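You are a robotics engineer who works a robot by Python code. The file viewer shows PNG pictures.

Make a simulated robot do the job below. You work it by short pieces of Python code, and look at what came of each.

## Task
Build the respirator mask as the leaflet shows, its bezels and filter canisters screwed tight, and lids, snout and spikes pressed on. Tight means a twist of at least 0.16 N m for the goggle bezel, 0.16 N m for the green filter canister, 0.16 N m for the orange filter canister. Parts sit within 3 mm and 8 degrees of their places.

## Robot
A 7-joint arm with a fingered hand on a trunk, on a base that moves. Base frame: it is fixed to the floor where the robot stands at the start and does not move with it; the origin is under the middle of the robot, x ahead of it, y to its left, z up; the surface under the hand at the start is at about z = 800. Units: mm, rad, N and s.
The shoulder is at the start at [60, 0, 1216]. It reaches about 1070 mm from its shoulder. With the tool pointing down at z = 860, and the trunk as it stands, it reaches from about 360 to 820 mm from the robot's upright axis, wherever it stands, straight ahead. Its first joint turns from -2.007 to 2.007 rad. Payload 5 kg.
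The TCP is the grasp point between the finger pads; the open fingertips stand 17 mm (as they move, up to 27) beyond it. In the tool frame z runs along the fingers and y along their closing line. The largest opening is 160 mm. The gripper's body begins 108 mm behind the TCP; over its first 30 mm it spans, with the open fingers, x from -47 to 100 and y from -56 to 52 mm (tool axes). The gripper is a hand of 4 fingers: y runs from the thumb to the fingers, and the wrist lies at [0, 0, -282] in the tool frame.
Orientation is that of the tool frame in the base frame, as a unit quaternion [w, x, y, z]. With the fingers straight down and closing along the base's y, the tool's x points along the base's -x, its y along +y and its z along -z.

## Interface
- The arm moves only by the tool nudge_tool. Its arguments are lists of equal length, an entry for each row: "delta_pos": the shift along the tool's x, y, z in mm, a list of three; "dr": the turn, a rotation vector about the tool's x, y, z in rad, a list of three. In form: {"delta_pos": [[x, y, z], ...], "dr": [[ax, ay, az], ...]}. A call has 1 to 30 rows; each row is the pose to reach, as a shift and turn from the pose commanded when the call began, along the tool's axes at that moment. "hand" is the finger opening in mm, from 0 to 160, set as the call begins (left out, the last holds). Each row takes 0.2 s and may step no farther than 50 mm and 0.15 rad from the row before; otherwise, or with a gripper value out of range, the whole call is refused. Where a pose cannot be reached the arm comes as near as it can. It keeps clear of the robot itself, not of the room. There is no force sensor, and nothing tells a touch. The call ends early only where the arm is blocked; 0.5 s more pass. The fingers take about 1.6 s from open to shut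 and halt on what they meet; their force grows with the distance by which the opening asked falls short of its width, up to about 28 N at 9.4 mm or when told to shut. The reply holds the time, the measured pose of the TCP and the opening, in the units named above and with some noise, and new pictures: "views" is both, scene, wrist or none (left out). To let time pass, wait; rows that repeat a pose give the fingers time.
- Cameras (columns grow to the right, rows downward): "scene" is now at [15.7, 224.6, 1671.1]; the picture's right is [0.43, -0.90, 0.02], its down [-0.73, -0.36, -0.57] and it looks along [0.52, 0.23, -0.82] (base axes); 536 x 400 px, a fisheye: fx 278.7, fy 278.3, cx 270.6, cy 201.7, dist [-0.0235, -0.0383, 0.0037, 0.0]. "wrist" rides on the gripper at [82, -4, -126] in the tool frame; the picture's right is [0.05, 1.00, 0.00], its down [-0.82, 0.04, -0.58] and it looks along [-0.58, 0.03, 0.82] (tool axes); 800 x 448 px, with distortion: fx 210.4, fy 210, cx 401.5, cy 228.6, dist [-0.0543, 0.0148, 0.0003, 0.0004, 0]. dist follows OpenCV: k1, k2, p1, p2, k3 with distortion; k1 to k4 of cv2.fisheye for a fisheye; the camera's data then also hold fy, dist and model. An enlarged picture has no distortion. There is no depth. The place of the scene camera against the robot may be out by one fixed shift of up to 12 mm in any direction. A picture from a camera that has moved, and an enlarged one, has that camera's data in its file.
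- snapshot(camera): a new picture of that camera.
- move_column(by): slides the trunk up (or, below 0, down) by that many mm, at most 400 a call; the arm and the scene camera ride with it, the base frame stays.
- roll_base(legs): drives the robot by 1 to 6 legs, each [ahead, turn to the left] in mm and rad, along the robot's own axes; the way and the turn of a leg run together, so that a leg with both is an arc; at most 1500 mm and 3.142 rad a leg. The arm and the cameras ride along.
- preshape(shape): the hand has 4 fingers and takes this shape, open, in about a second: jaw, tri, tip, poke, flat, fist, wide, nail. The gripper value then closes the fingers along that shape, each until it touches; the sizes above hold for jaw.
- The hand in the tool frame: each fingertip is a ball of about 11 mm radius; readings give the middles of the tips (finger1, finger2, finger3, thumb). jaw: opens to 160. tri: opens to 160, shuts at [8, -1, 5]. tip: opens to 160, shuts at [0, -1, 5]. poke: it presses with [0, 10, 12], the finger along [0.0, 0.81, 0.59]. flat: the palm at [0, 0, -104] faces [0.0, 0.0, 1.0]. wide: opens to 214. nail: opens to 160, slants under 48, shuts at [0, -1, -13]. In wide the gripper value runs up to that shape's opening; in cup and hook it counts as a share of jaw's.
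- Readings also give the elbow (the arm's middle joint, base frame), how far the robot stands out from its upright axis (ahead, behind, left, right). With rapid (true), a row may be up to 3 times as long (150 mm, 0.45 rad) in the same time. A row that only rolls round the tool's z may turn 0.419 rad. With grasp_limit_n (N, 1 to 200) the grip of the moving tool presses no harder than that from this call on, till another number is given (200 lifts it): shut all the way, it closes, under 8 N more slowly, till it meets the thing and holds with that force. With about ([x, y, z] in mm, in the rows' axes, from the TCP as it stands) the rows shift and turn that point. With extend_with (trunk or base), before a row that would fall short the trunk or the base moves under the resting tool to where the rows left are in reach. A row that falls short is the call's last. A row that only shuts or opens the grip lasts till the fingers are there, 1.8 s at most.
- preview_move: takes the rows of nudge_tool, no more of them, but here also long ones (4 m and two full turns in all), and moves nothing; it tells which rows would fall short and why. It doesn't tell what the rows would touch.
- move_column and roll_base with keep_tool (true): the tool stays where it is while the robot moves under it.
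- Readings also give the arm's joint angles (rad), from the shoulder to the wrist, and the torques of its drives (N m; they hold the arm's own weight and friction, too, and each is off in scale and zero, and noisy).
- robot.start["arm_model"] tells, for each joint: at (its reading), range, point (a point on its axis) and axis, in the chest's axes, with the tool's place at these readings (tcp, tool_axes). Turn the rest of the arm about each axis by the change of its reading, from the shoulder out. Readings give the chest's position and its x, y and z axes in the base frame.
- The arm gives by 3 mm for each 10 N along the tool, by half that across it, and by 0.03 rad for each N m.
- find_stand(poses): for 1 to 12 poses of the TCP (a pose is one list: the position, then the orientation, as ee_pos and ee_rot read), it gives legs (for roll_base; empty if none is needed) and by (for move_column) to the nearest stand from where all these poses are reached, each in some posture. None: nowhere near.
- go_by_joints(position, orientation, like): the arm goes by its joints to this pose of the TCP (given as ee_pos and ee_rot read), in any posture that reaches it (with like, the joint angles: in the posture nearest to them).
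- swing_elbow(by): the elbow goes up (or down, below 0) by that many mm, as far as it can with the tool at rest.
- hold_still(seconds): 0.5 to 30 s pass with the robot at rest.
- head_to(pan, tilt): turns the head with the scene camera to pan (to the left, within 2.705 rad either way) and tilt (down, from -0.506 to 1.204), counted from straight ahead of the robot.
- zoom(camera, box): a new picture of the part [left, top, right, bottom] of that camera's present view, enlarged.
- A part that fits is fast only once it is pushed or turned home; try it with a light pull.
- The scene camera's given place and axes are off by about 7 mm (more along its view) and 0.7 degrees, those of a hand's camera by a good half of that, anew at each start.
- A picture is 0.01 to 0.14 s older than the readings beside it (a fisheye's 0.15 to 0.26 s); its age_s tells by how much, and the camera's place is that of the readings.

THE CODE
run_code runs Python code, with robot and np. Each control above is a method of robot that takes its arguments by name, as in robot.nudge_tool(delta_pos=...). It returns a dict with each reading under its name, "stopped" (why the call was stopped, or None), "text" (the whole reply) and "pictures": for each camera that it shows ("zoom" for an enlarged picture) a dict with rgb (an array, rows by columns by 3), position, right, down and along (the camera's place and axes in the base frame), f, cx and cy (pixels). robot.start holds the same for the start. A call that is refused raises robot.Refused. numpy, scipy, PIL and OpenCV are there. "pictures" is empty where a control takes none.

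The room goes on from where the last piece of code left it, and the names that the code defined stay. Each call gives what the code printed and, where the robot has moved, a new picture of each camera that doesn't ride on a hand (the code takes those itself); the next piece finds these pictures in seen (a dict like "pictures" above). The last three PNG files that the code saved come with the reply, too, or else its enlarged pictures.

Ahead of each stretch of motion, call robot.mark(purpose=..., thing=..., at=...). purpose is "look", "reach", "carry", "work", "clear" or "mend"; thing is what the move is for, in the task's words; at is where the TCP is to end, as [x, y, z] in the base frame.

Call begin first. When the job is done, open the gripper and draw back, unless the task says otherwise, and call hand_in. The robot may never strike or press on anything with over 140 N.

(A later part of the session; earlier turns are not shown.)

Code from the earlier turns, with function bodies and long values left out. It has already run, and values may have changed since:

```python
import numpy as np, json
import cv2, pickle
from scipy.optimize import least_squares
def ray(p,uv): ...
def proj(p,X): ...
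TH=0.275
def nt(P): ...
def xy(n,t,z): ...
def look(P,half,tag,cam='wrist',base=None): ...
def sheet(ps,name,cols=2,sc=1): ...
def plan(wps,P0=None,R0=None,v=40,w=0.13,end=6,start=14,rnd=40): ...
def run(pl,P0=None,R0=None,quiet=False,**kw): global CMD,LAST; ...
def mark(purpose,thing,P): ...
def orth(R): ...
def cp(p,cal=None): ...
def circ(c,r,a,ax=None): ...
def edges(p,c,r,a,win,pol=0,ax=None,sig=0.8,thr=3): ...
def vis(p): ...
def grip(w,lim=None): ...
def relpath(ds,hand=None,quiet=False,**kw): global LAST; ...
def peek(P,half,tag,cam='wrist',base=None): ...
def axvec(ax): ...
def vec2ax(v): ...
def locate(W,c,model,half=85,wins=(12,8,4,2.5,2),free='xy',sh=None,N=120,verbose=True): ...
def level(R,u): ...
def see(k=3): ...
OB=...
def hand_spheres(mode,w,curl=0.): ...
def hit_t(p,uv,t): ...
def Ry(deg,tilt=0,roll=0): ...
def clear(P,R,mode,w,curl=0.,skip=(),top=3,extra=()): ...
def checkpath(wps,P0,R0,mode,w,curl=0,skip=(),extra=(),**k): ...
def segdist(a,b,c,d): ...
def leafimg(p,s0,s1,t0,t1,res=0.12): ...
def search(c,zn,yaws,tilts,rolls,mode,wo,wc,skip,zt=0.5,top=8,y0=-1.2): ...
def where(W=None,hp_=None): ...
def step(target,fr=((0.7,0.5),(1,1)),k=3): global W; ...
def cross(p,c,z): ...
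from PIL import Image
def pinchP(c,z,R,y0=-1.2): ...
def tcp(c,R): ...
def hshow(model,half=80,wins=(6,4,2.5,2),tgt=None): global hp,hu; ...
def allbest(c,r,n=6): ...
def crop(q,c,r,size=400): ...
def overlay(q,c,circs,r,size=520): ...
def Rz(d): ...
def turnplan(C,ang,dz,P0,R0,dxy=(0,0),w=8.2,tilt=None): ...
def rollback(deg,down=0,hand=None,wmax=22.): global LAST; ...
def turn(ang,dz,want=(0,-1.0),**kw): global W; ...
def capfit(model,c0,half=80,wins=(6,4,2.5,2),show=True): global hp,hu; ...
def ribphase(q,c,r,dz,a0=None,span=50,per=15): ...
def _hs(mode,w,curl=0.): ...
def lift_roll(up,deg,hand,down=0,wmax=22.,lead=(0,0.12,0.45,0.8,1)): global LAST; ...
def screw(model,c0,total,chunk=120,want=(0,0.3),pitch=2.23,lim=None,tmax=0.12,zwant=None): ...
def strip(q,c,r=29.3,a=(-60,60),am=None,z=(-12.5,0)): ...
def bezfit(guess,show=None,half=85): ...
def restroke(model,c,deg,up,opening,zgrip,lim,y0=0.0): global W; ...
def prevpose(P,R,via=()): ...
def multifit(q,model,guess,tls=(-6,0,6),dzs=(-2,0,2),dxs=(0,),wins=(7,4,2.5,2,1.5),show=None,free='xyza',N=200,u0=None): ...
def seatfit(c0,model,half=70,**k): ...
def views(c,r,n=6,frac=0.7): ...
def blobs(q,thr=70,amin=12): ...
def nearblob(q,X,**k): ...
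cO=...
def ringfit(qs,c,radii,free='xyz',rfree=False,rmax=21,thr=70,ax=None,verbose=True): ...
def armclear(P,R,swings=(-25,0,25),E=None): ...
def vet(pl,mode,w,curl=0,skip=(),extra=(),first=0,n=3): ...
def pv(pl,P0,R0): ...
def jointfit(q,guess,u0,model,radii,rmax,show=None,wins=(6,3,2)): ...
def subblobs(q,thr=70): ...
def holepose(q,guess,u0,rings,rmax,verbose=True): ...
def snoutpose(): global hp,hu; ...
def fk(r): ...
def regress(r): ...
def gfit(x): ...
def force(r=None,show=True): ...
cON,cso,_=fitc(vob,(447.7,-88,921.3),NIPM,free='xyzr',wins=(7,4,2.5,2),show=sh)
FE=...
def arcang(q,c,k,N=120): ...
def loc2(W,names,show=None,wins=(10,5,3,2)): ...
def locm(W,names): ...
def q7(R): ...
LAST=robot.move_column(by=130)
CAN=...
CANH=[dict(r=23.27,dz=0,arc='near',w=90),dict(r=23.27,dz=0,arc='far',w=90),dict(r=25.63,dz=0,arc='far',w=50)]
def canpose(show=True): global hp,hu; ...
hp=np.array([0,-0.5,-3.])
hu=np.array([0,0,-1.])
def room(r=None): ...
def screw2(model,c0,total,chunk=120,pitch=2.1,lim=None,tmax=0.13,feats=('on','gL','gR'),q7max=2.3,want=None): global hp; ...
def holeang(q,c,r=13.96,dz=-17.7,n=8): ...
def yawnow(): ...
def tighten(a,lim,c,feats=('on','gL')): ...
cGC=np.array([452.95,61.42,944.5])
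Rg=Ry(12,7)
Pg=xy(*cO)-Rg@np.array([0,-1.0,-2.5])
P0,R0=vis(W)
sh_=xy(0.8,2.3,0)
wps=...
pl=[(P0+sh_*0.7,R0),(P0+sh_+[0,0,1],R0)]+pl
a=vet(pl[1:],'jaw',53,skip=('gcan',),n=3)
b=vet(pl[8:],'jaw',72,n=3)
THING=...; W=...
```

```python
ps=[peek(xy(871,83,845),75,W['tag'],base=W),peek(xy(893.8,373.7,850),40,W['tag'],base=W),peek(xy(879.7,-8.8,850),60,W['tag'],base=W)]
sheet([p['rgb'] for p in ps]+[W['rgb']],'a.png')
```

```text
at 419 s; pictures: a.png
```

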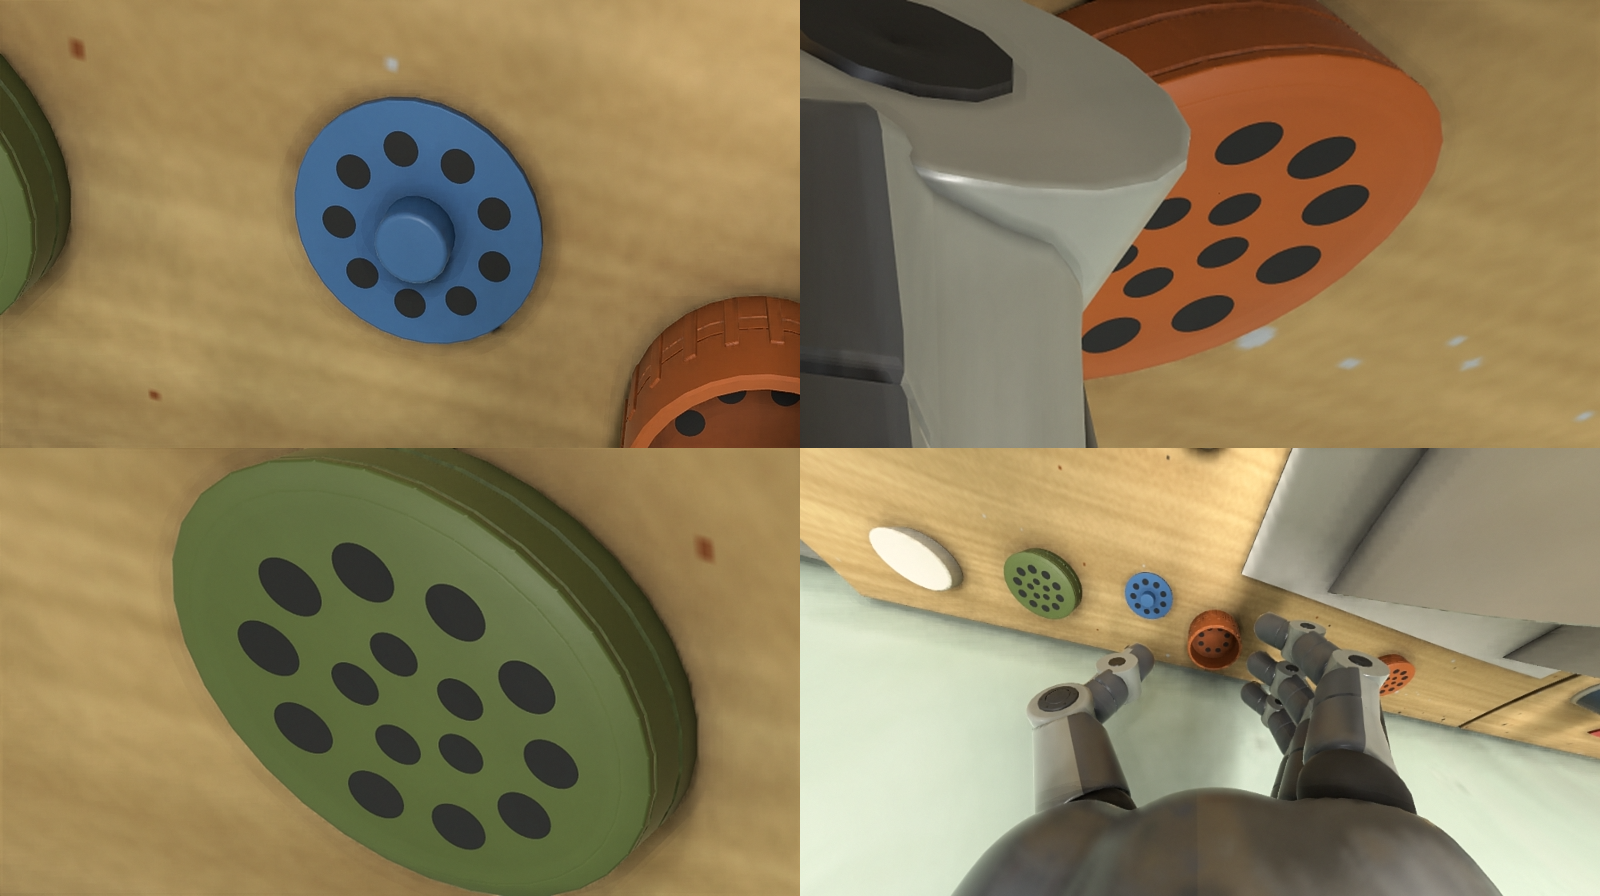

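```python
look(xy(871,83,845),45,W['tag'],base=W); look(xy(883.4,-107.6,845),60,W['tag'],base=W)
cO=np.array([893.62,152.6,870.5])
Rg=Ry(12,7); Pg=xy(*cO)-Rg@np.array([0,-1.0,-2.5])
P0,R0=vis(W); pl=plan([(Pg+xy(-1.5,-1,26),Rg),(Pg,Rg)],P0,R0,v=14,start=8,end=3,rnd=12)
if vet(pl,'jaw',72,skip=('ocan',))>3:
    print(vet(pl,'jaw',72))
    mark('reach',THING,Pg); run(pl,P0,R0); W=see()
    P,R=vis(W); print('canister top in tool',(R.T@(xy(*cO)-P)).round(1)); force()
    look(xy(871,83,845),55,W['tag'],base=W)
    Image.fromarray(W['rgb']).resize((1600,896),Image.LANCZOS).save('a.png')
```

```text
7 rows [(('sidenail/table', 5.7), 6), (('sidenail/table', 8.2), 5), (('box/wall', 9.3), 4)] arm/leaflet 27.7
7 rows [(('sidenail/table', 5.7), 6), (('sidenail/table', 8.2), 5), (('thumb/ocan', 9.2), 4)] arm/leaflet 27.7
5.7
t 420.5 ntz [897.1 152.5 869.1] yaw 11.7 zax [ 121.   26. -992.] grip 70.8 tips [[30.0, 45.8, 5.5], [-1.1, 45.7, 6.5], [-30.2, 45.2, 5.1], [0.4, -47.5, 3.4]] 
   q [0.579, 1.6, 1.121, 1.093, -1.751, 1.22, -1.644] tau [-0.66, -35.96, 12.71, -1.63, -0.19, -0.31, -0.02] trunk [-937.0, 53.0] stopped None
loc 5 specks, good 5 shift [-0.6 -1.8  0.5] [ 1.4 -0.5  0.4] sd [0.15, 0.1, 0.19]
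vis ntz [895.2 152.  868.8] yaw 11.8 zax [ 120.   27. -992.]
canister top in tool [ 1.2  0.9 -1.9]
   force on world [-0.2, -0.7, 2.6] twist -0.00
at 421 s; pictures: scene, a.png
```

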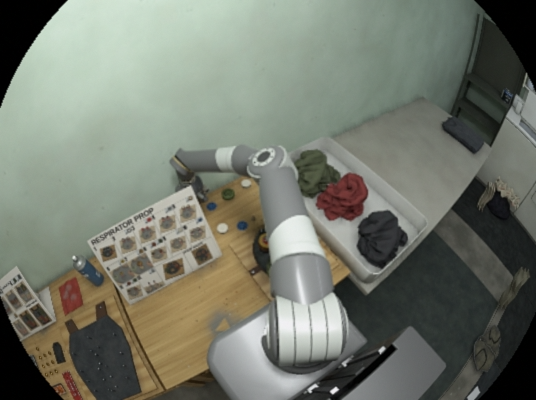

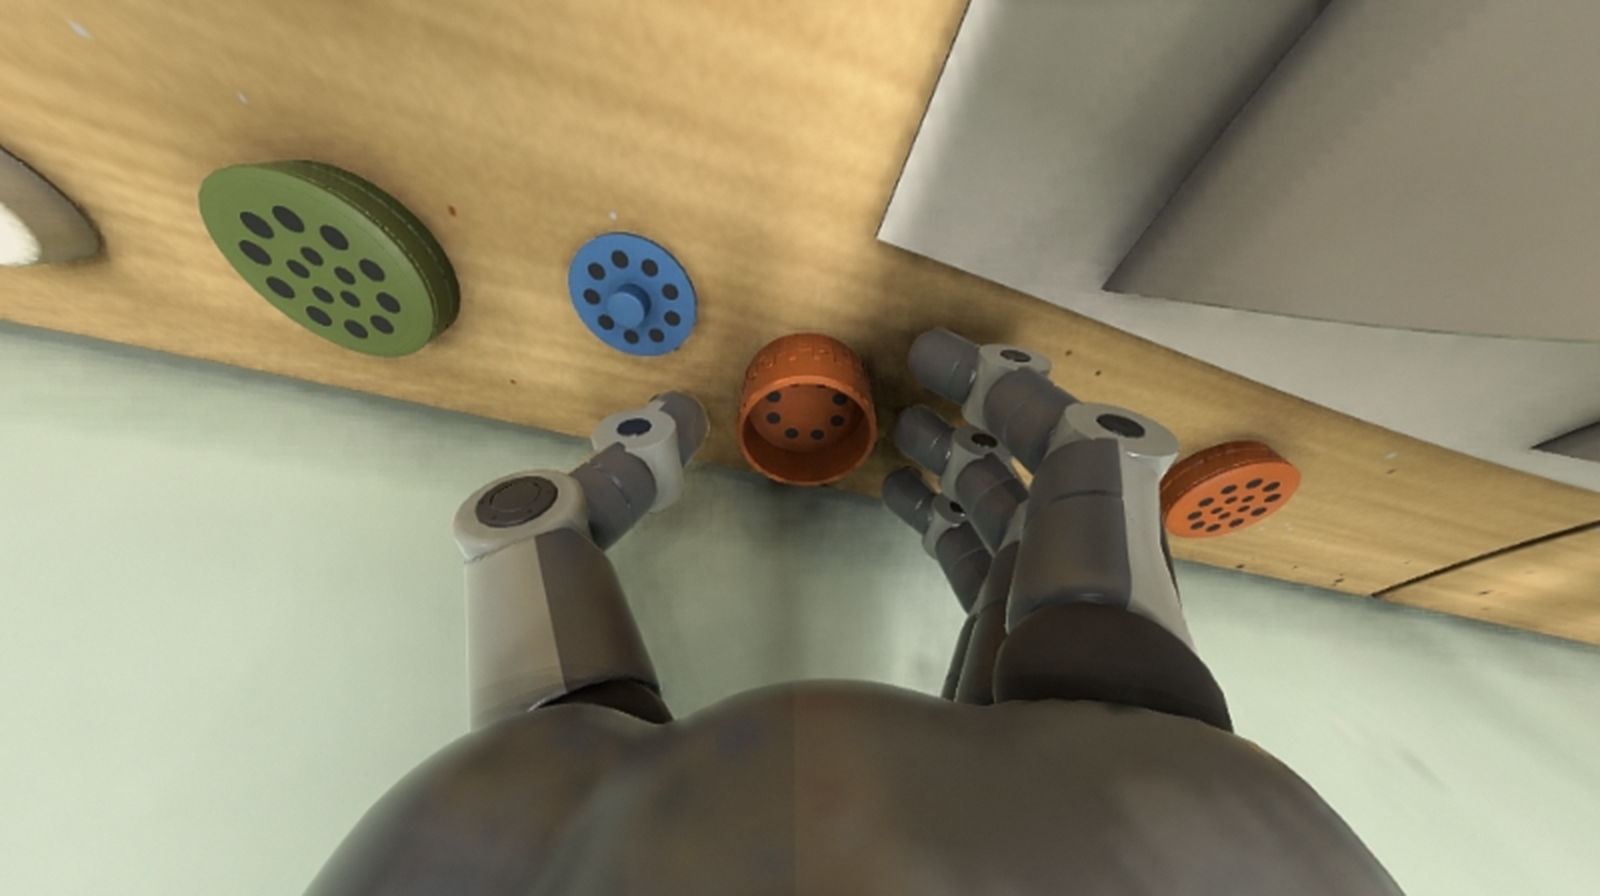

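```python
c,q=capfit(CAN,cO,half=100,show=False); P,R=vis(W)
ax=hp-8*hu; print('axis at ball level',ax)
e=R@np.array([ax[0]-0.0,ax[1]+1.0,0]); e[2]=-0.3
relpath([nt(e)*0.9],hand=60)
grip(0,6.5)
mark('carry',THING,xy(cON[0],cON[1],950))
relpath([(0,0,0),(0,0,0),(0,0,0),(0,0,0),(-0.2,0,2),(-0.5,0,5),(-1,0,10),(-2,0,16)]); W=see()
b=canpose(); print(b,hp,hu); force()
```

```text
centre [893.76, 152.59, 870.28] r,dz [(23.27, 0.0), (25.63, 0.0)]  n 213 inl 0.84 mad 0.20
  in tool [1.13, 0.88, -1.65]
axis at ball level [2.1 0.9 6.3]
t 421.2 ntz [893.2 152.2 868.5] yaw 11.6 zax [ 123.   27. -992.] grip 61.5 tips [[30.2, 40.2, 7.2], [-0.2, 40.2, 7.2], [-29.6, 41.9, 6.1], [0.0, -44.1, 3.7]] 
   q [0.585, 1.597, 1.119, 1.11, -1.754, 1.215, -1.63] tau [-1.22, -35.75, 12.84, -2.09, -0.05, -0.17, -0.09] trunk [-937.0, 53.0] stopped None
t 422.3 ntz [893.1 152.4 868.6] yaw 11.6 zax [ 123.   27. -992.] grip 45.2 tips [[30.0, 26.9, 6.0], [0.4, 35.5, 7.1], [-29.3, 29.1, 5.9], [0.0, -38.3, 4.2]] 
   q [0.585, 1.599, 1.119, 1.108, -1.752, 1.215, -1.632] tau [-1.0, -35.67, 12.53, -1.82, -0.21, -0.24, -0.05] trunk [-937.0, 53.0] stopped None
t 424.4 ntz [892.8 152.5 884.6] yaw 11.6 zax [ 123.   27. -992.] grip 35.0 tips [[30.4, 15.8, 5.9], [0.2, 32.6, 6.3], [-29.2, 11.9, 7.4], [0.0, -38.3, 4.2]] 
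   q [0.602, 1.592, 1.147, 1.131, -1.78, 1.244, -1.632] tau [-1.4, -34.92, 13.14, -2.01, -0.08, -0.16, -0.12] trunk [-937.0, 53.0] stopped None
loc 5 specks, good 5 shift [-1.1 -1.6  0.3] [0.8 0.3 1.1] sd [0.18, 0.13, 0.22]
vis ntz [891.7 152.1 885.3] yaw 11.8 zax [ 121.   27. -992.]
centre [891.56, 152.14, 885.91] r,dz [(23.27, 0.0), (23.27, 0.0), (25.63, 0.0)] tilt deg [1.5 2.4] n 67 inl 0.78 mad 0.39
[46, 45, 45, 44, 44, 44, 44, 44, 43] in tool [0.09, 0.05, -0.62] [-0.158, 0.036, -0.987]
[890.7 150.8 854. ] [ 0.1  0.1 -0.6] [-0.2  0.  -1. ]
   force on world [-0.8, -0.5, 2.6] twist -0.07
at 424 s; pictures: scene, a.png
```

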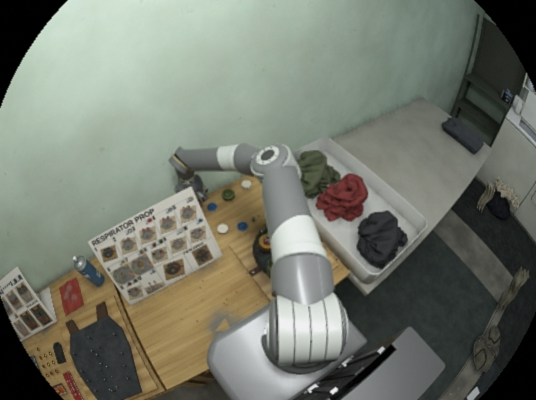

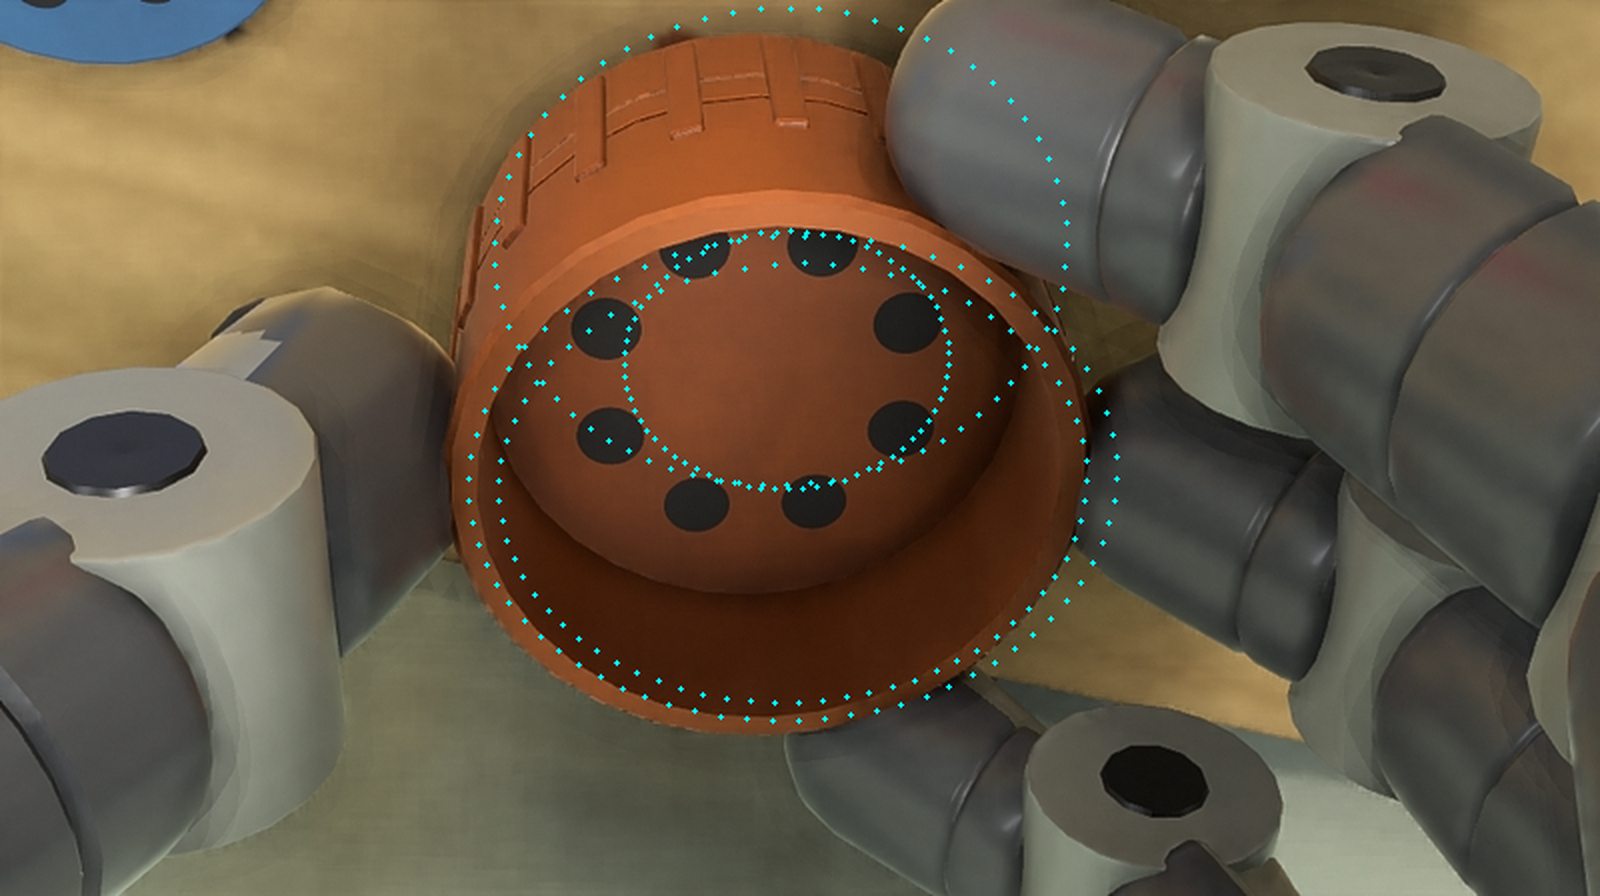

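```python
P,R=vis(W); hp=np.array([0.3,-2.2,-2.0]); hu=R.T@np.array([0,0,1.])
b=canpose(); print(b,hp.round(2),hu.round(3))
```

```text
centre [897.08, 150.5, 879.99] r,dz [(23.27, 0.0), (23.27, 0.0), (25.63, 0.0)] tilt deg [-5.3 -0.1] n 145 inl 0.94 mad 0.27
[130, 130, 124, 102, 102, 102, 101, 101, 97] in tool [-4.21, -2.7, 5.88] [-0.034, 0.019, -0.999]
[900.  150.6 848.2] [-4.2 -2.7  5.9] [-0.  0. -1.]
at 424 s; pictures: a.png
```

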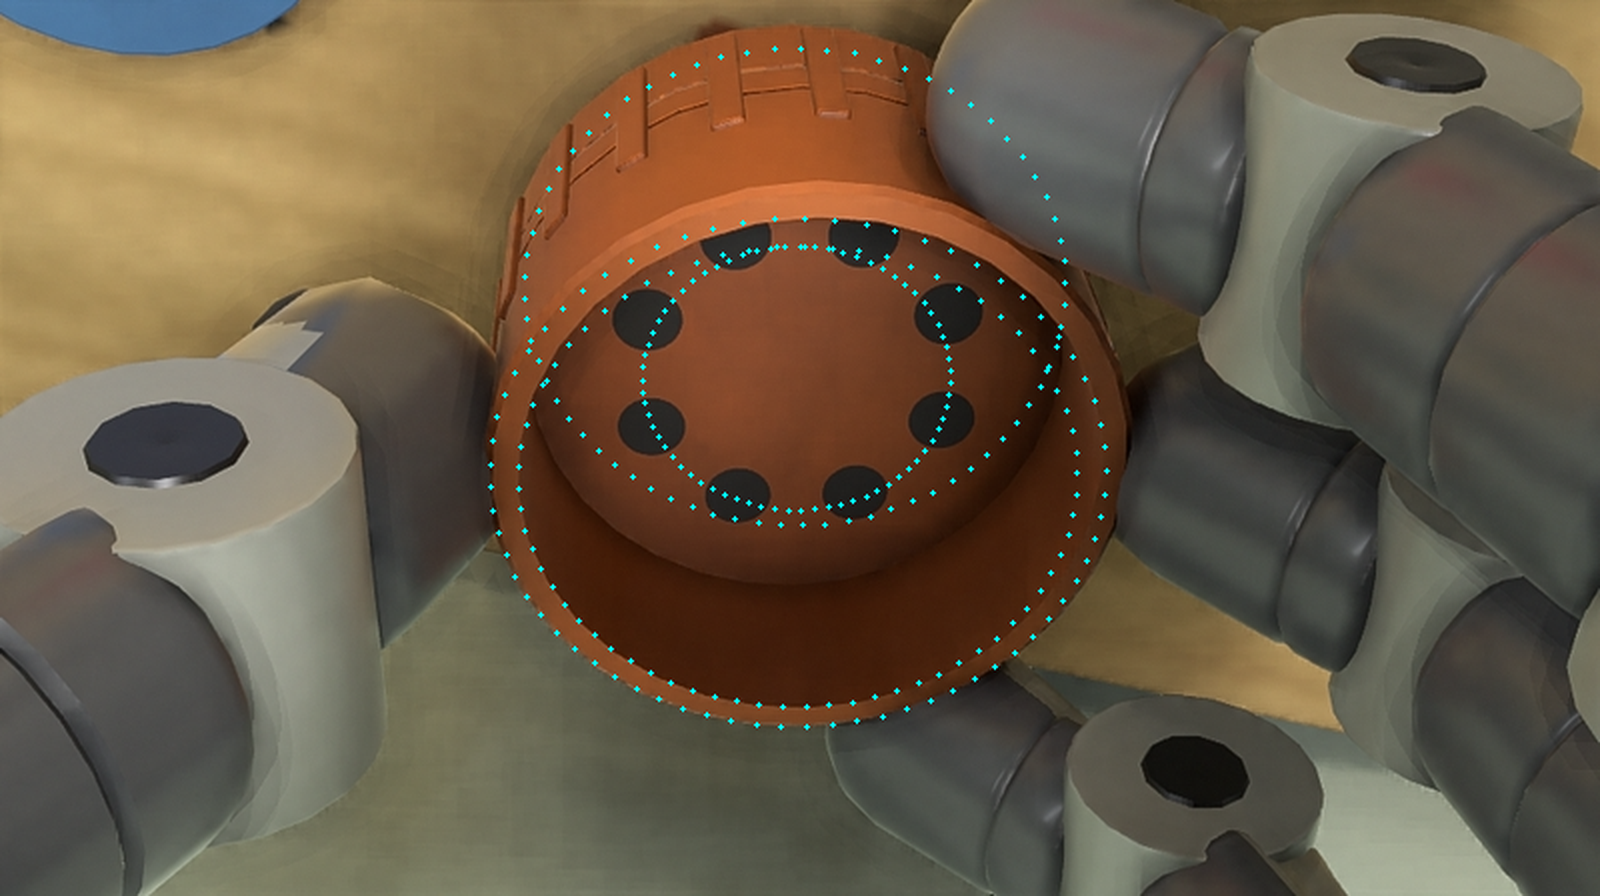

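```python
def canpose2(g=None,u=None,show=True):
    global hp,hu
    P,R=vis(W); g=hp if g is None else np.array(g,float); u=hu if u is None else np.array(u,float)
    q=cp(peek(P+R@(g+[0,0,8]),85,W['tag'],base=W))
    fl=g-17.7*u; c=nt(P+R@fl); ax=vec2ax(R@u); o=q['position']; B=[]
    bl=subblobs(q)
    for b in bl:
        d=ray(q,b)[0]; nr=axvec(ax); X=o+d*((xy(*c)-o)@nr)/(d@nr); v=X-xy(*c)
        if 9<np.linalg.norm(v)<19 and (R.T@v)[0]<9: B.append((b,nt(v)))
    an=np.array([np.arctan2(v[1],v[0]) for _,v in B]); p0=np.angle(np.exp(8j*an).sum())/8; A=p0+np.round((an-p0)*4/np.pi)*np.pi/4
    def fh(x):
        a2=ax+x[3:5]/50; return np.concatenate([proj(q,circ(xy(*(c+x[:3])),13.96,np.array([A[i]+x[5]/10]),a2))[0]-B[i][0] for i in range(len(B))])
    s=least_squares(fh,np.zeros(6),loss='soft_l1',f_scale=0.5); x=s.x
    a2=ax+x[3:5]/50; top=nt(xy(*(c+x[:3]))+17.7*axvec(a2)); print(len(B),'holes rms %.2f'%np.sqrt((s.fun**2).mean()),'top',top.round(2),'tilt',np.degrees(a2).round(2))
    for win in (8,5,3,2):
        a2=ax+x[3:5]/50; top=xy(*(c+x[:3]))+17.7*axvec(a2); E=[]
        for k in CANH:
            e=edges(q,top,k['r'],arcang(q,nt(top),k),win,0,a2,thr=3)
            if len(e[0]): E.append((k['r'],)+e)
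        def fr(x):
            a2=ax+x[3:5]/50; top=xy(*(c+x[:3]))+17.7*axvec(a2)
            return np.concatenate([((proj(q,circ(top,r_,a,a2))-u_)*n).sum(1) for r_,u_,n,a in E])
        x=least_squares(lambda x:np.r_[3*fh(x),np.sign(fr(x))*np.sqrt(np.log1p((fr(x)/max(.5,win/4))**2))*max(.5,win/4)],x).x
    a2=ax+x[3:5]/50; top=xy(*(c+x[:3]))+17.7*axvec(a2); hp=R.T@(top-P); hu=R.T@axvec(a2)
    print('rim n',len(fr(x)),'inl %.2f'%(abs(fr(x))<0.8).mean(),'holes rms %.2f'%np.sqrt((fh(x)**2).mean()),'top',nt(top).round(2).tolist(),'tilt',np.degrees(a2).round(2).tolist(),'tool',hp.round(2).tolist(),hu.round(3).tolist())
    if show:
        im=q['rgb'].copy()
        for r_,dz in ((23.27,0),(25.63,0),(13.96,-17.7),(26,-31.9)):
            for u in proj(q,circ(P+R@(hp+dz*hu),r_,np.linspace(0,6.283,70),a2)): cv2.circle(im,(int(round(u[0])),int(round(u[1]))),1,(0,255,255),-1)
        Image.fromarray(im).resize((1600,896),Image.LANCZOS).save('a.png')
    return nt(P+R@(hp-31.9*hu))
P,R=vis(W); b=canpose2([0.3,-2.2,-2.0],R.T@np.array([0,0,1.])); print(b)
```

```text
6 holes rms 0.07 top [891.2 150.2 885.3] tilt [-6.8  2.8]
rim n 133 inl 0.82 holes rms 0.23 top [891.6, 150.32, 884.77] tilt [-6.77, 2.92] tool [0.56, -1.74, 0.46] [-0.019, 0.075, -0.997]
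[895.4 148.7 853.1]
at 424 s; pictures: a.png
```

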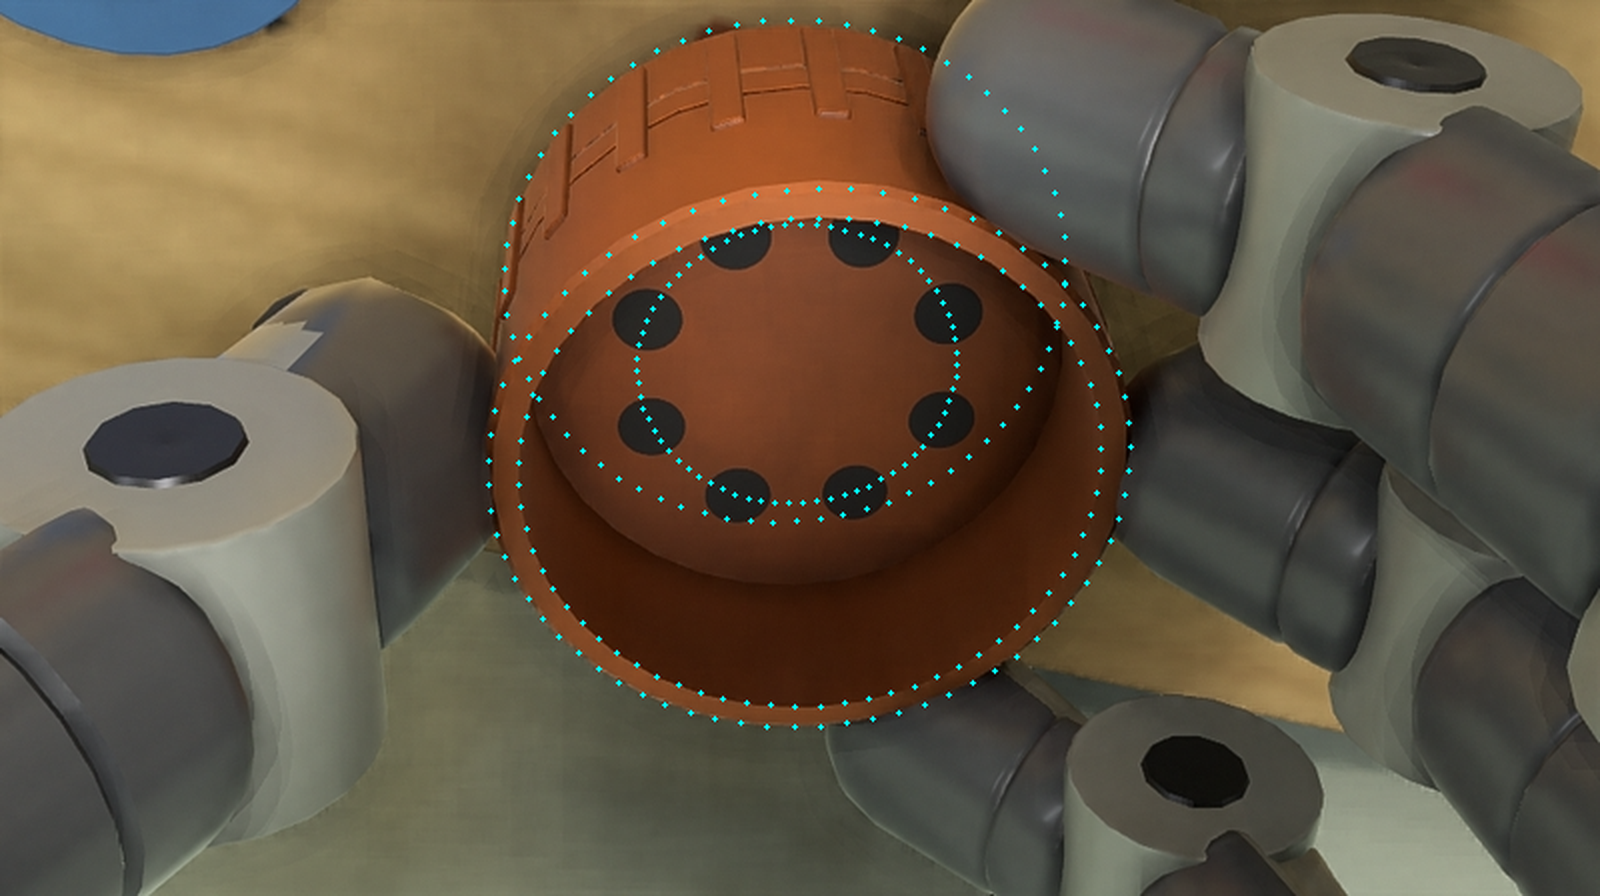

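```python
OB.pop('ocan',None); FE.pop('gn',None); FE['gc']=(cGC.copy(),CANH,28)
def held(hp_,hu_,r=26.5,h=31.9):
    a=np.cross(hu_,[0,1,0]); a/=np.linalg.norm(a); b=np.cross(hu_,a)
    return [('held',hp_-(h-4)*hu_+(r-4)*(np.cos(t)*a+np.sin(t)*b),4) for t in np.linspace(0,6.28,12,endpoint=False)]
P0,R0=vis(W)
Rt=level(Ry(80),hu); Pt=tcp((cON[0],cON[1],962.5),Rt)
wps=[(P0+xy(-8,-10,40),R0),(xy(835,45,965),Ry(14,5)),(xy(700,-30,1000),Ry(30,2)),(xy(520,-85,1000),level(Ry(65),hu)),(Pt+[0,0,22],Rt),(Pt,Rt)]
pl=plan(wps,P0,R0,v=32,w=0.12,start=7,end=5,rnd=30)
vet(pl,'jaw',47,curl=1,extra=held(hp,hu),n=6); pv(pl,P0,R0)
C=xy(cON[0],cON[1],951); 
tp=[(tcp((cON[0],cON[1],951),level(Ry(y),hu)),level(Ry(y),hu)) for y in range(80,-200,-10)]
vet(tp,'jaw',47,curl=1,n=4)
```

```text
23 rows [(('box/wall', 12.5), 0), (('held/onip', 13.1), 22), (('box/wall', 15.0), 1), (('held/onip', 17.1), 21), (('held/gRx', 17.6), 17), (('held/gR', 18.7), 18)] arm/leaflet 40.2
would fall short: row 20, 21, 22, 23 (row 20: joint 7 at its end (1 is at the shoulder); short by 7.0 mm and 0.035 rad; another posture of the arm reaches the last pose; with extend_with the robot looks for a place from which the rows are in reach)
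28 rows [(('side/snt3', 12.0), 10), (('side/snt3', 12.3), 1), (('side/snt3', 12.3), 9), (('side/snt3', 12.4), 2)] arm/leaflet 364.2
at 424 s; pictures: scene
```

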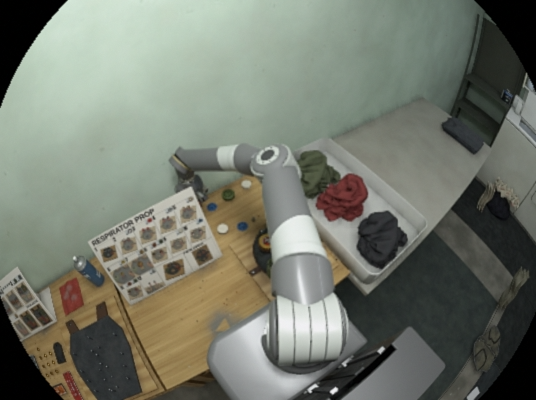

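```python
Rt=level(Ry(50),hu); Pt=tcp((cON[0],cON[1],962.5),Rt)
wps=[(P0+xy(-8,-10,40),R0),(xy(835,45,965),Ry(14,5)),(xy(700,-30,1003),Ry(25,2)),(xy(520,-85,1003),level(Ry(42),hu)),(Pt+[0,0,22],Rt),(Pt,Rt)]
pl=plan(wps,P0,R0,v=32,w=0.12,start=7,end=5,rnd=30)
if vet(pl,'jaw',47,curl=1,extra=held(hp,hu),n=3)>8 and pv(pl,P0,R0):
    mark('carry',THING,Pt); run(pl,P0,R0); W=see()
    sh=[]; loc2(W,('gL','gR','gc'),show=sh,wins=(16,10,5,3,2)); b=canpose2(); print('bottom',b,'off',b-cON); force()
    Image.fromarray(W['rgb']).resize((1600,896),Image.LANCZOS).save('b.png'); print(nt(np.array(LAST['elbow'])),room())
```

```text
23 rows [(('box/wall', 12.5), 0), (('held/onip', 13.1), 22), (('box/wall', 15.0), 1)] arm/leaflet 40.2
every row is in reach
t 429.4 ntz [447.1 -85.5 960.7] yaw 49.9 zax [ -48.   69. -996.] grip 35.4 tips [[30.2, 17.4, 5.6], [0.2, 32.6, 6.3], [-29.2, 11.9, 7.4], [0.0, -38.3, 4.2]] 
   q [1.761, 1.183, 1.093, 2.176, -1.717, 1.173, -2.548] tau [-1.43, -23.75, 12.12, -0.66, -0.06, 0.04, -0.04] trunk [-942.0, 48.0] stopped None
loc 11 specks, good 11 shift [ 1.  -0.2  0.1] [ 2.6 -0.   0.7] sd [0.14, 0.15, 0.27]
vis ntz [447.5 -85.6 959.9] yaw 50.0 zax [ -46.   68. -997.]
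loc2 [('gL', 59), ('gL', 46), ('gR', 56), ('gR', 45), ('gc', 3), ('gc', 2)] inl 0.95 shift [-0.1 -0.2 -0.1] [ 0.2 -0.1 -0.4]
vis ntz [447.4 -85.8 959.8] yaw 50.0 zax [ -46.   68. -997.]
6 holes rms 0.35 top [448.1 -87.7 959.8] tilt [-0.  -0.4]
rim n 151 inl 0.85 holes rms 0.43 top [448.23, -87.27, 959.36] tilt [-0.09, 0.01] tool [0.63, -1.58, 0.31] [-0.022, 0.081, -0.997]
bottom [448.3 -87.3 927.5] off [-0.3  0.9  5.8]
   force on world [0.0, -0.5, 1.9] twist -0.01
[ 135.5 -153.9 1458.6] [5.934, -0.349]
at 429 s; pictures: scene, a.png, b.png
```

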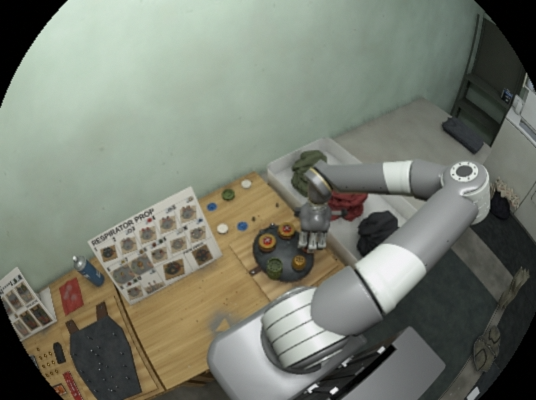

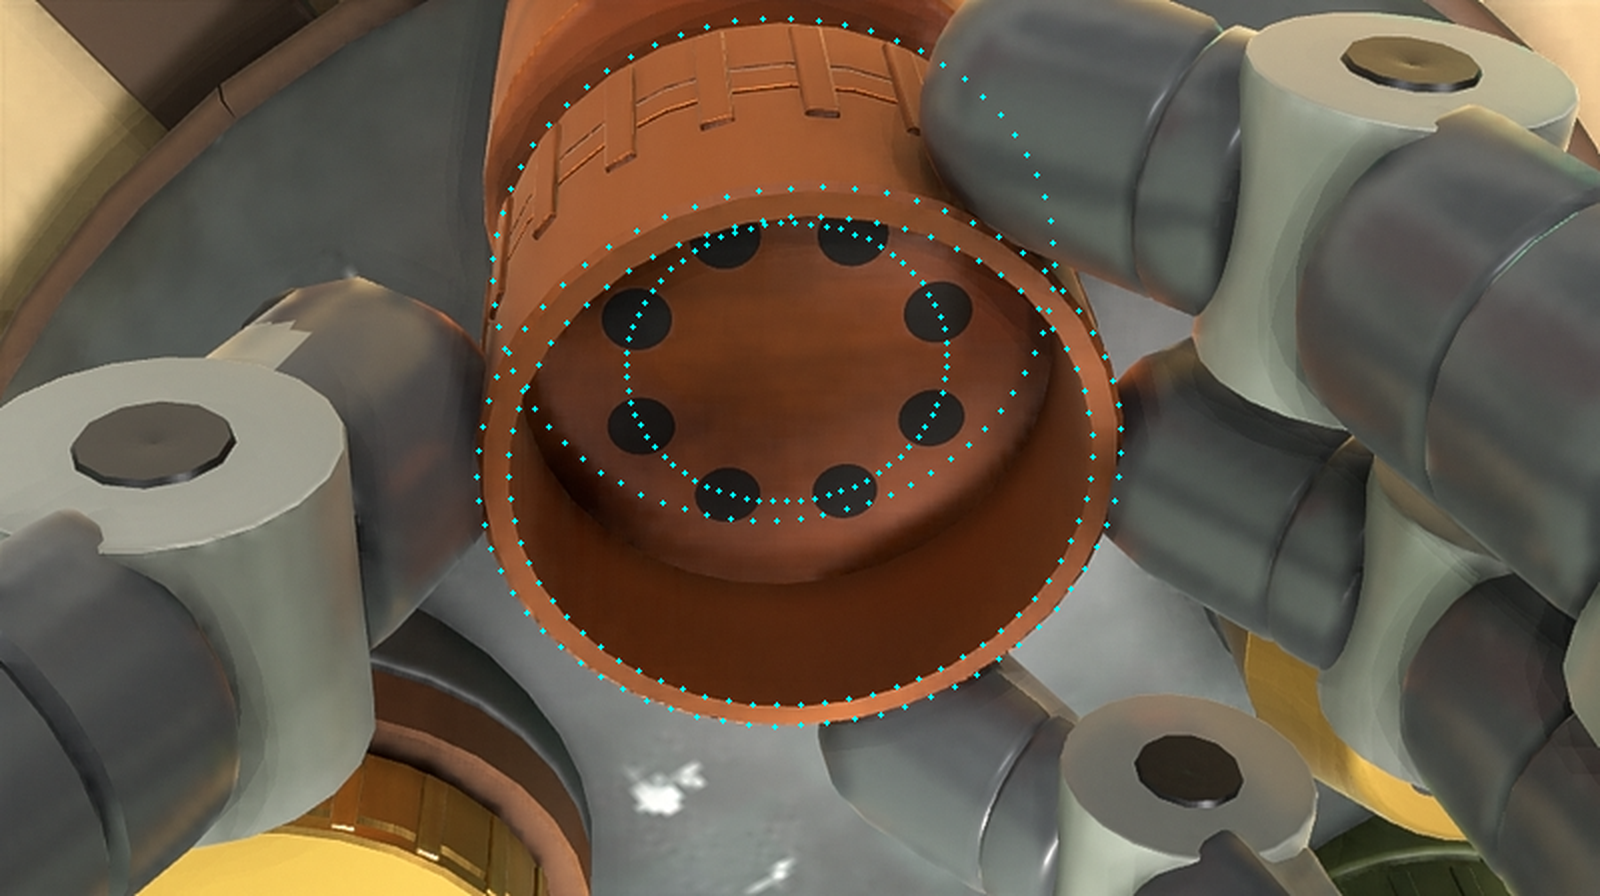

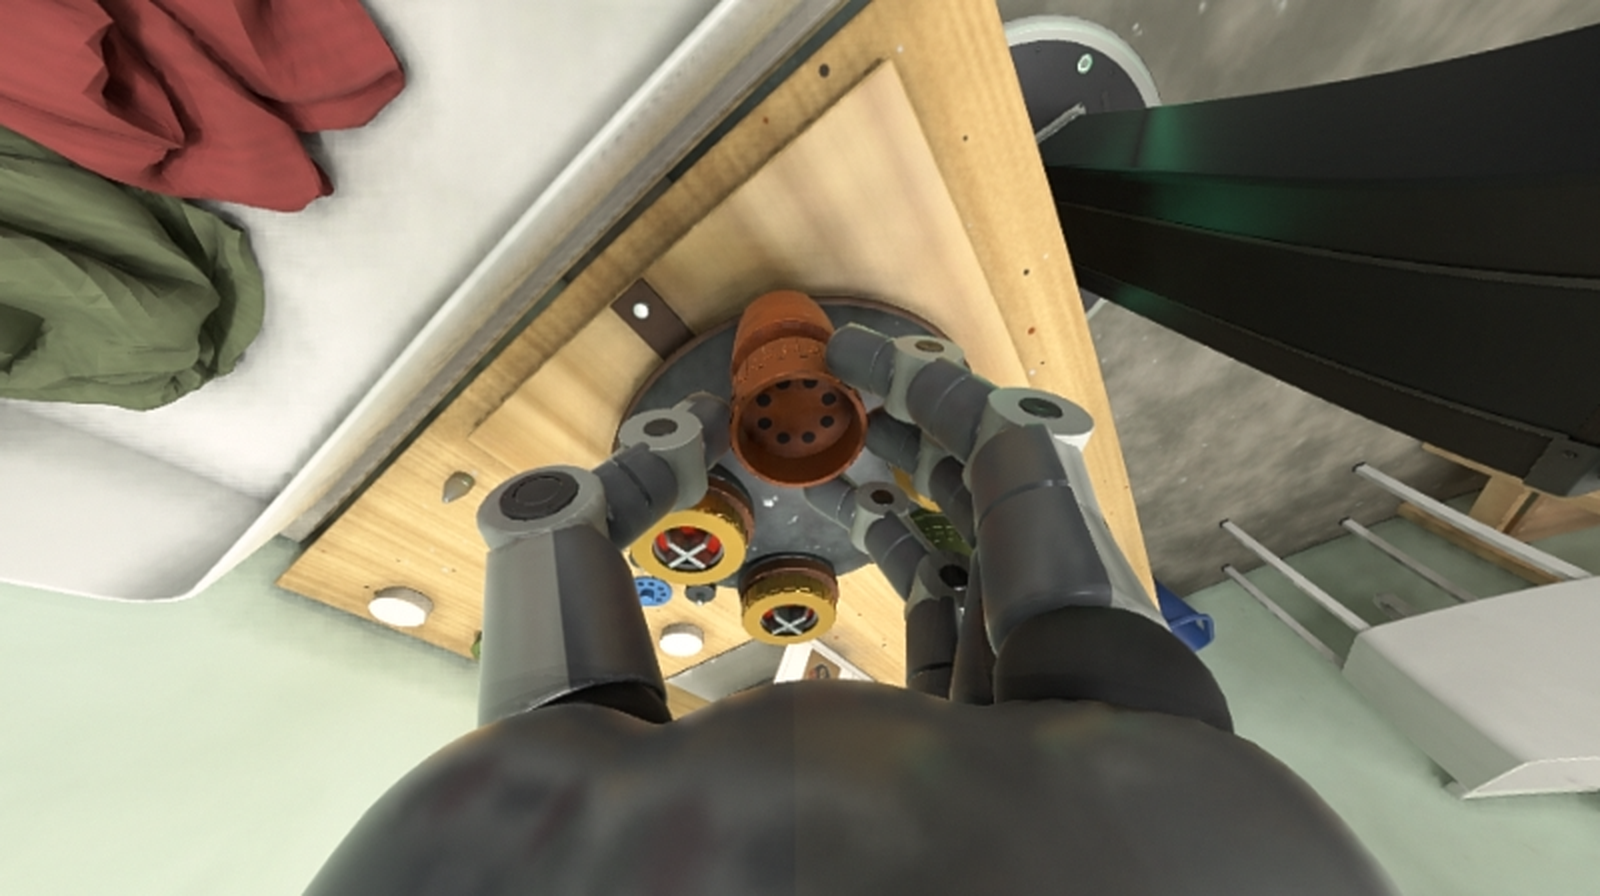

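```python
off=step((cON[0],cON[1],954.6)); loc2(W,('gL','gR'),wins=(10,5,3,2)); b=canpose2(); print('off',b-cON); F,tw=force()
if np.hypot(*(b-cON)[:2])<0.9 and np.linalg.norm(F)<5:
    off=step((cON[0],cON[1],950.2),fr=((0.6,0.4),(0.7,0.75),(0.7,1))); loc2(W,('gL','gR'),wins=(10,5,3,2)); b=canpose2(); print('off',b-cON); F,tw=force()
```

```text
t 430.1 ntz [448.2 -87.  954.4] yaw 49.9 zax [ -48.   69. -996.] grip 35.4 tips [[30.2, 17.4, 5.6], [0.2, 32.6, 6.3], [-29.2, 11.9, 7.4], [0.0, -38.3, 4.2]] 
   q [1.756, 1.19, 1.082, 2.168, -1.721, 1.168, -2.548] tau [-1.28, -24.08, 12.08, -0.77, -0.06, 0.13, -0.03] trunk [-942.0, 48.0] stopped None
loc 14 specks, good 14 shift [ 0.1  0.1 -0.5] [ 1.7  0.1 -0.6] sd [0.14, 0.13, 0.25]
vis ntz [448.3 -87.5 955.5] yaw 50.1 zax [ -47.   68. -997.]
   held point [449.09, -89.0, 955.05] off [0.51, -0.79, 0.45]
loc2 [('gL', 58), ('gL', 46), ('gR', 57), ('gR', 46)] inl 0.95 shift [-0.  -0.1 -0.2] [-0.2 -0.2 -0.3]
vis ntz [448.3 -87.7 955.3] yaw 50.1 zax [ -46.   68. -997.]
6 holes rms 0.33 top [449.  -89.5 955.3] tilt [-0.  -0.4]
rim n 150 inl 0.85 holes rms 0.42 top [449.11, -89.15, 954.87] tilt [-0.08, 0.04] tool [0.62, -1.58, 0.33] [-0.022, 0.081, -0.997]
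off [ 0.6 -1.   1.3]
   force on world [-0.3, -0.8, 2.3] twist 0.00
at 430 s; pictures: scene, a.png
```

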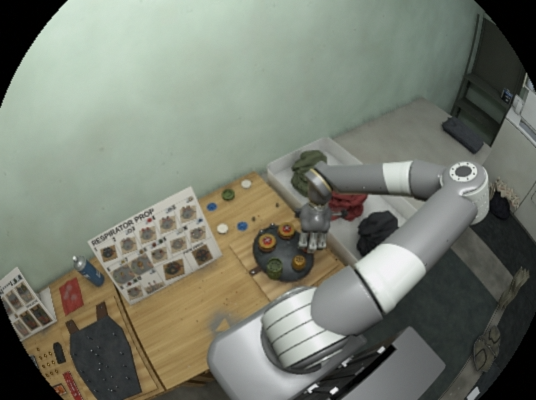

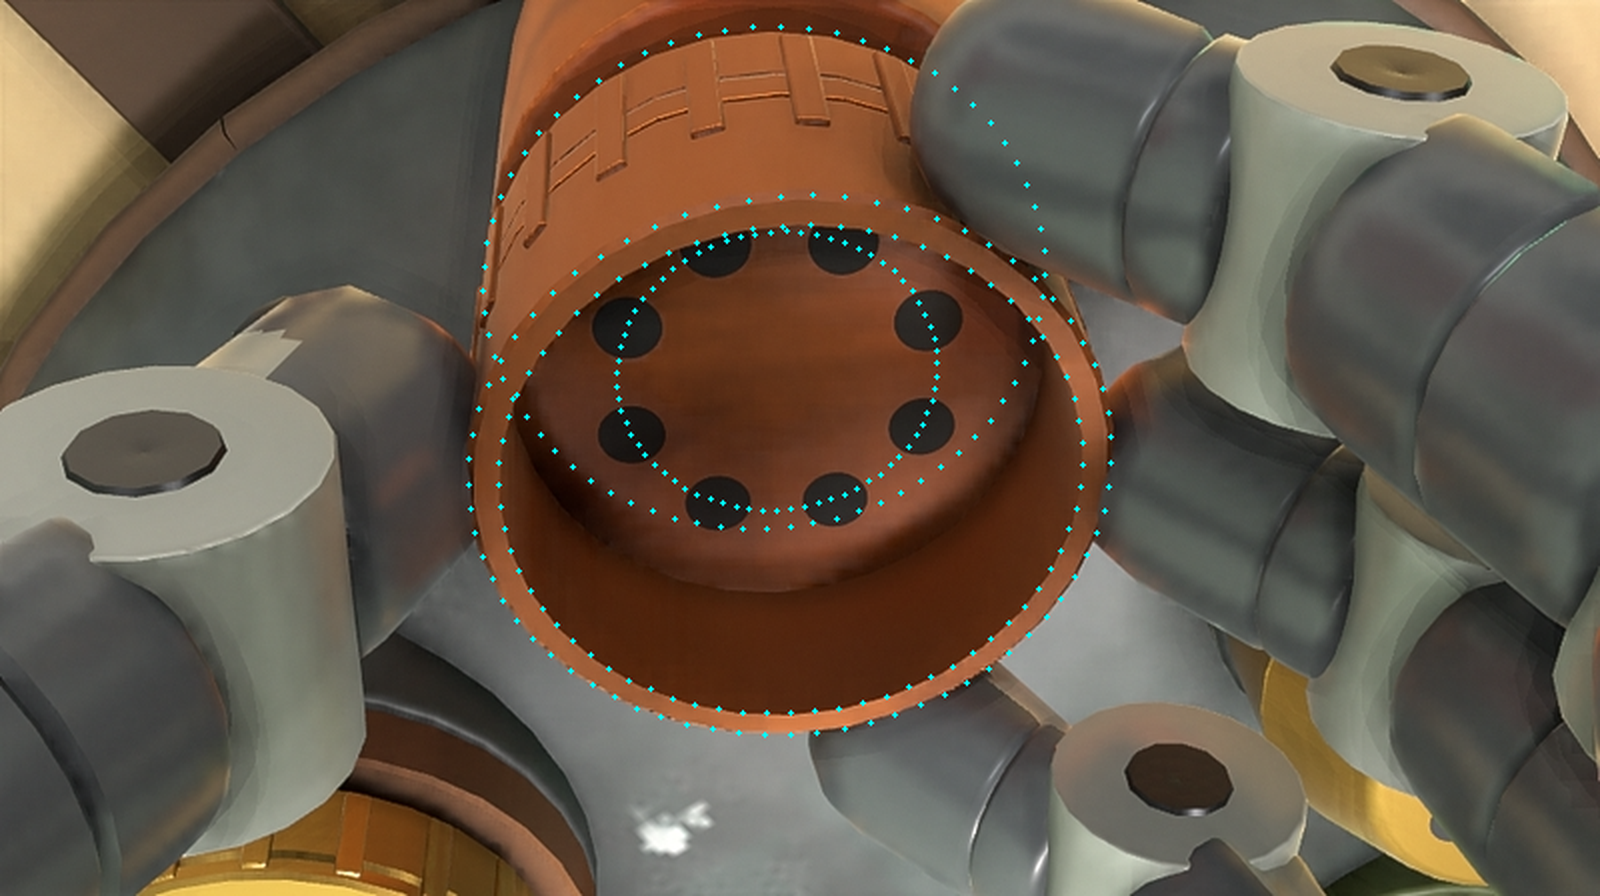

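```python
off=step((cON[0],cON[1],950.2),fr=((0.6,0.1),(0.6,0.45),(0.6,0.8),(0.6,1))); loc2(W,('gL','gR'),wins=(10,5,3,2)); b=canpose2(); print('off',b-cON); F,tw=force()
```

```text
t 431.2 ntz [447.4 -86.9 951.8] yaw 49.8 zax [ -48.   69. -996.] grip 35.4 tips [[30.2, 17.4, 5.6], [0.2, 32.6, 6.3], [-29.2, 11.9, 7.4], [0.0, -38.3, 4.2]] 
   q [1.759, 1.208, 1.08, 2.168, -1.744, 1.175, -2.541] tau [-1.34, -23.64, 11.98, -0.35, -0.03, 0.1, -0.01] trunk [-942.0, 48.0] stopped None
loc 14 specks, good 14 shift [ 1.9 -1.2 -1. ] [0.8 1.  0.3] sd [0.12, 0.11, 0.21]
vis ntz [447.  -86.9 952.3] yaw 50.0 zax [ -46.   68. -997.]
   held point [447.79, -88.37, 951.81] off [-0.79, -0.16, 1.61]
loc2 [('gL', 59), ('gL', 47), ('gR', 57), ('gR', 44)] inl 0.96 shift [ 0.  -0.1 -0.1] [-0.1 -0.2 -0.3]
vis ntz [447.  -87.  952.1] yaw 50.0 zax [ -46.   68. -997.]
6 holes rms 0.33 top [447.8 -88.8 952. ] tilt [-0.2 -0.4]
rim n 151 inl 0.85 holes rms 0.40 top [447.88, -88.52, 951.65] tilt [-0.23, -0.07] tool [0.6, -1.62, 0.36] [-0.019, 0.081, -0.997]
off [-0.6 -0.3 -1.9]
   force on world [-0.1, -0.5, 1.5] twist 0.02
at 431 s; pictures: scene, a.png
```

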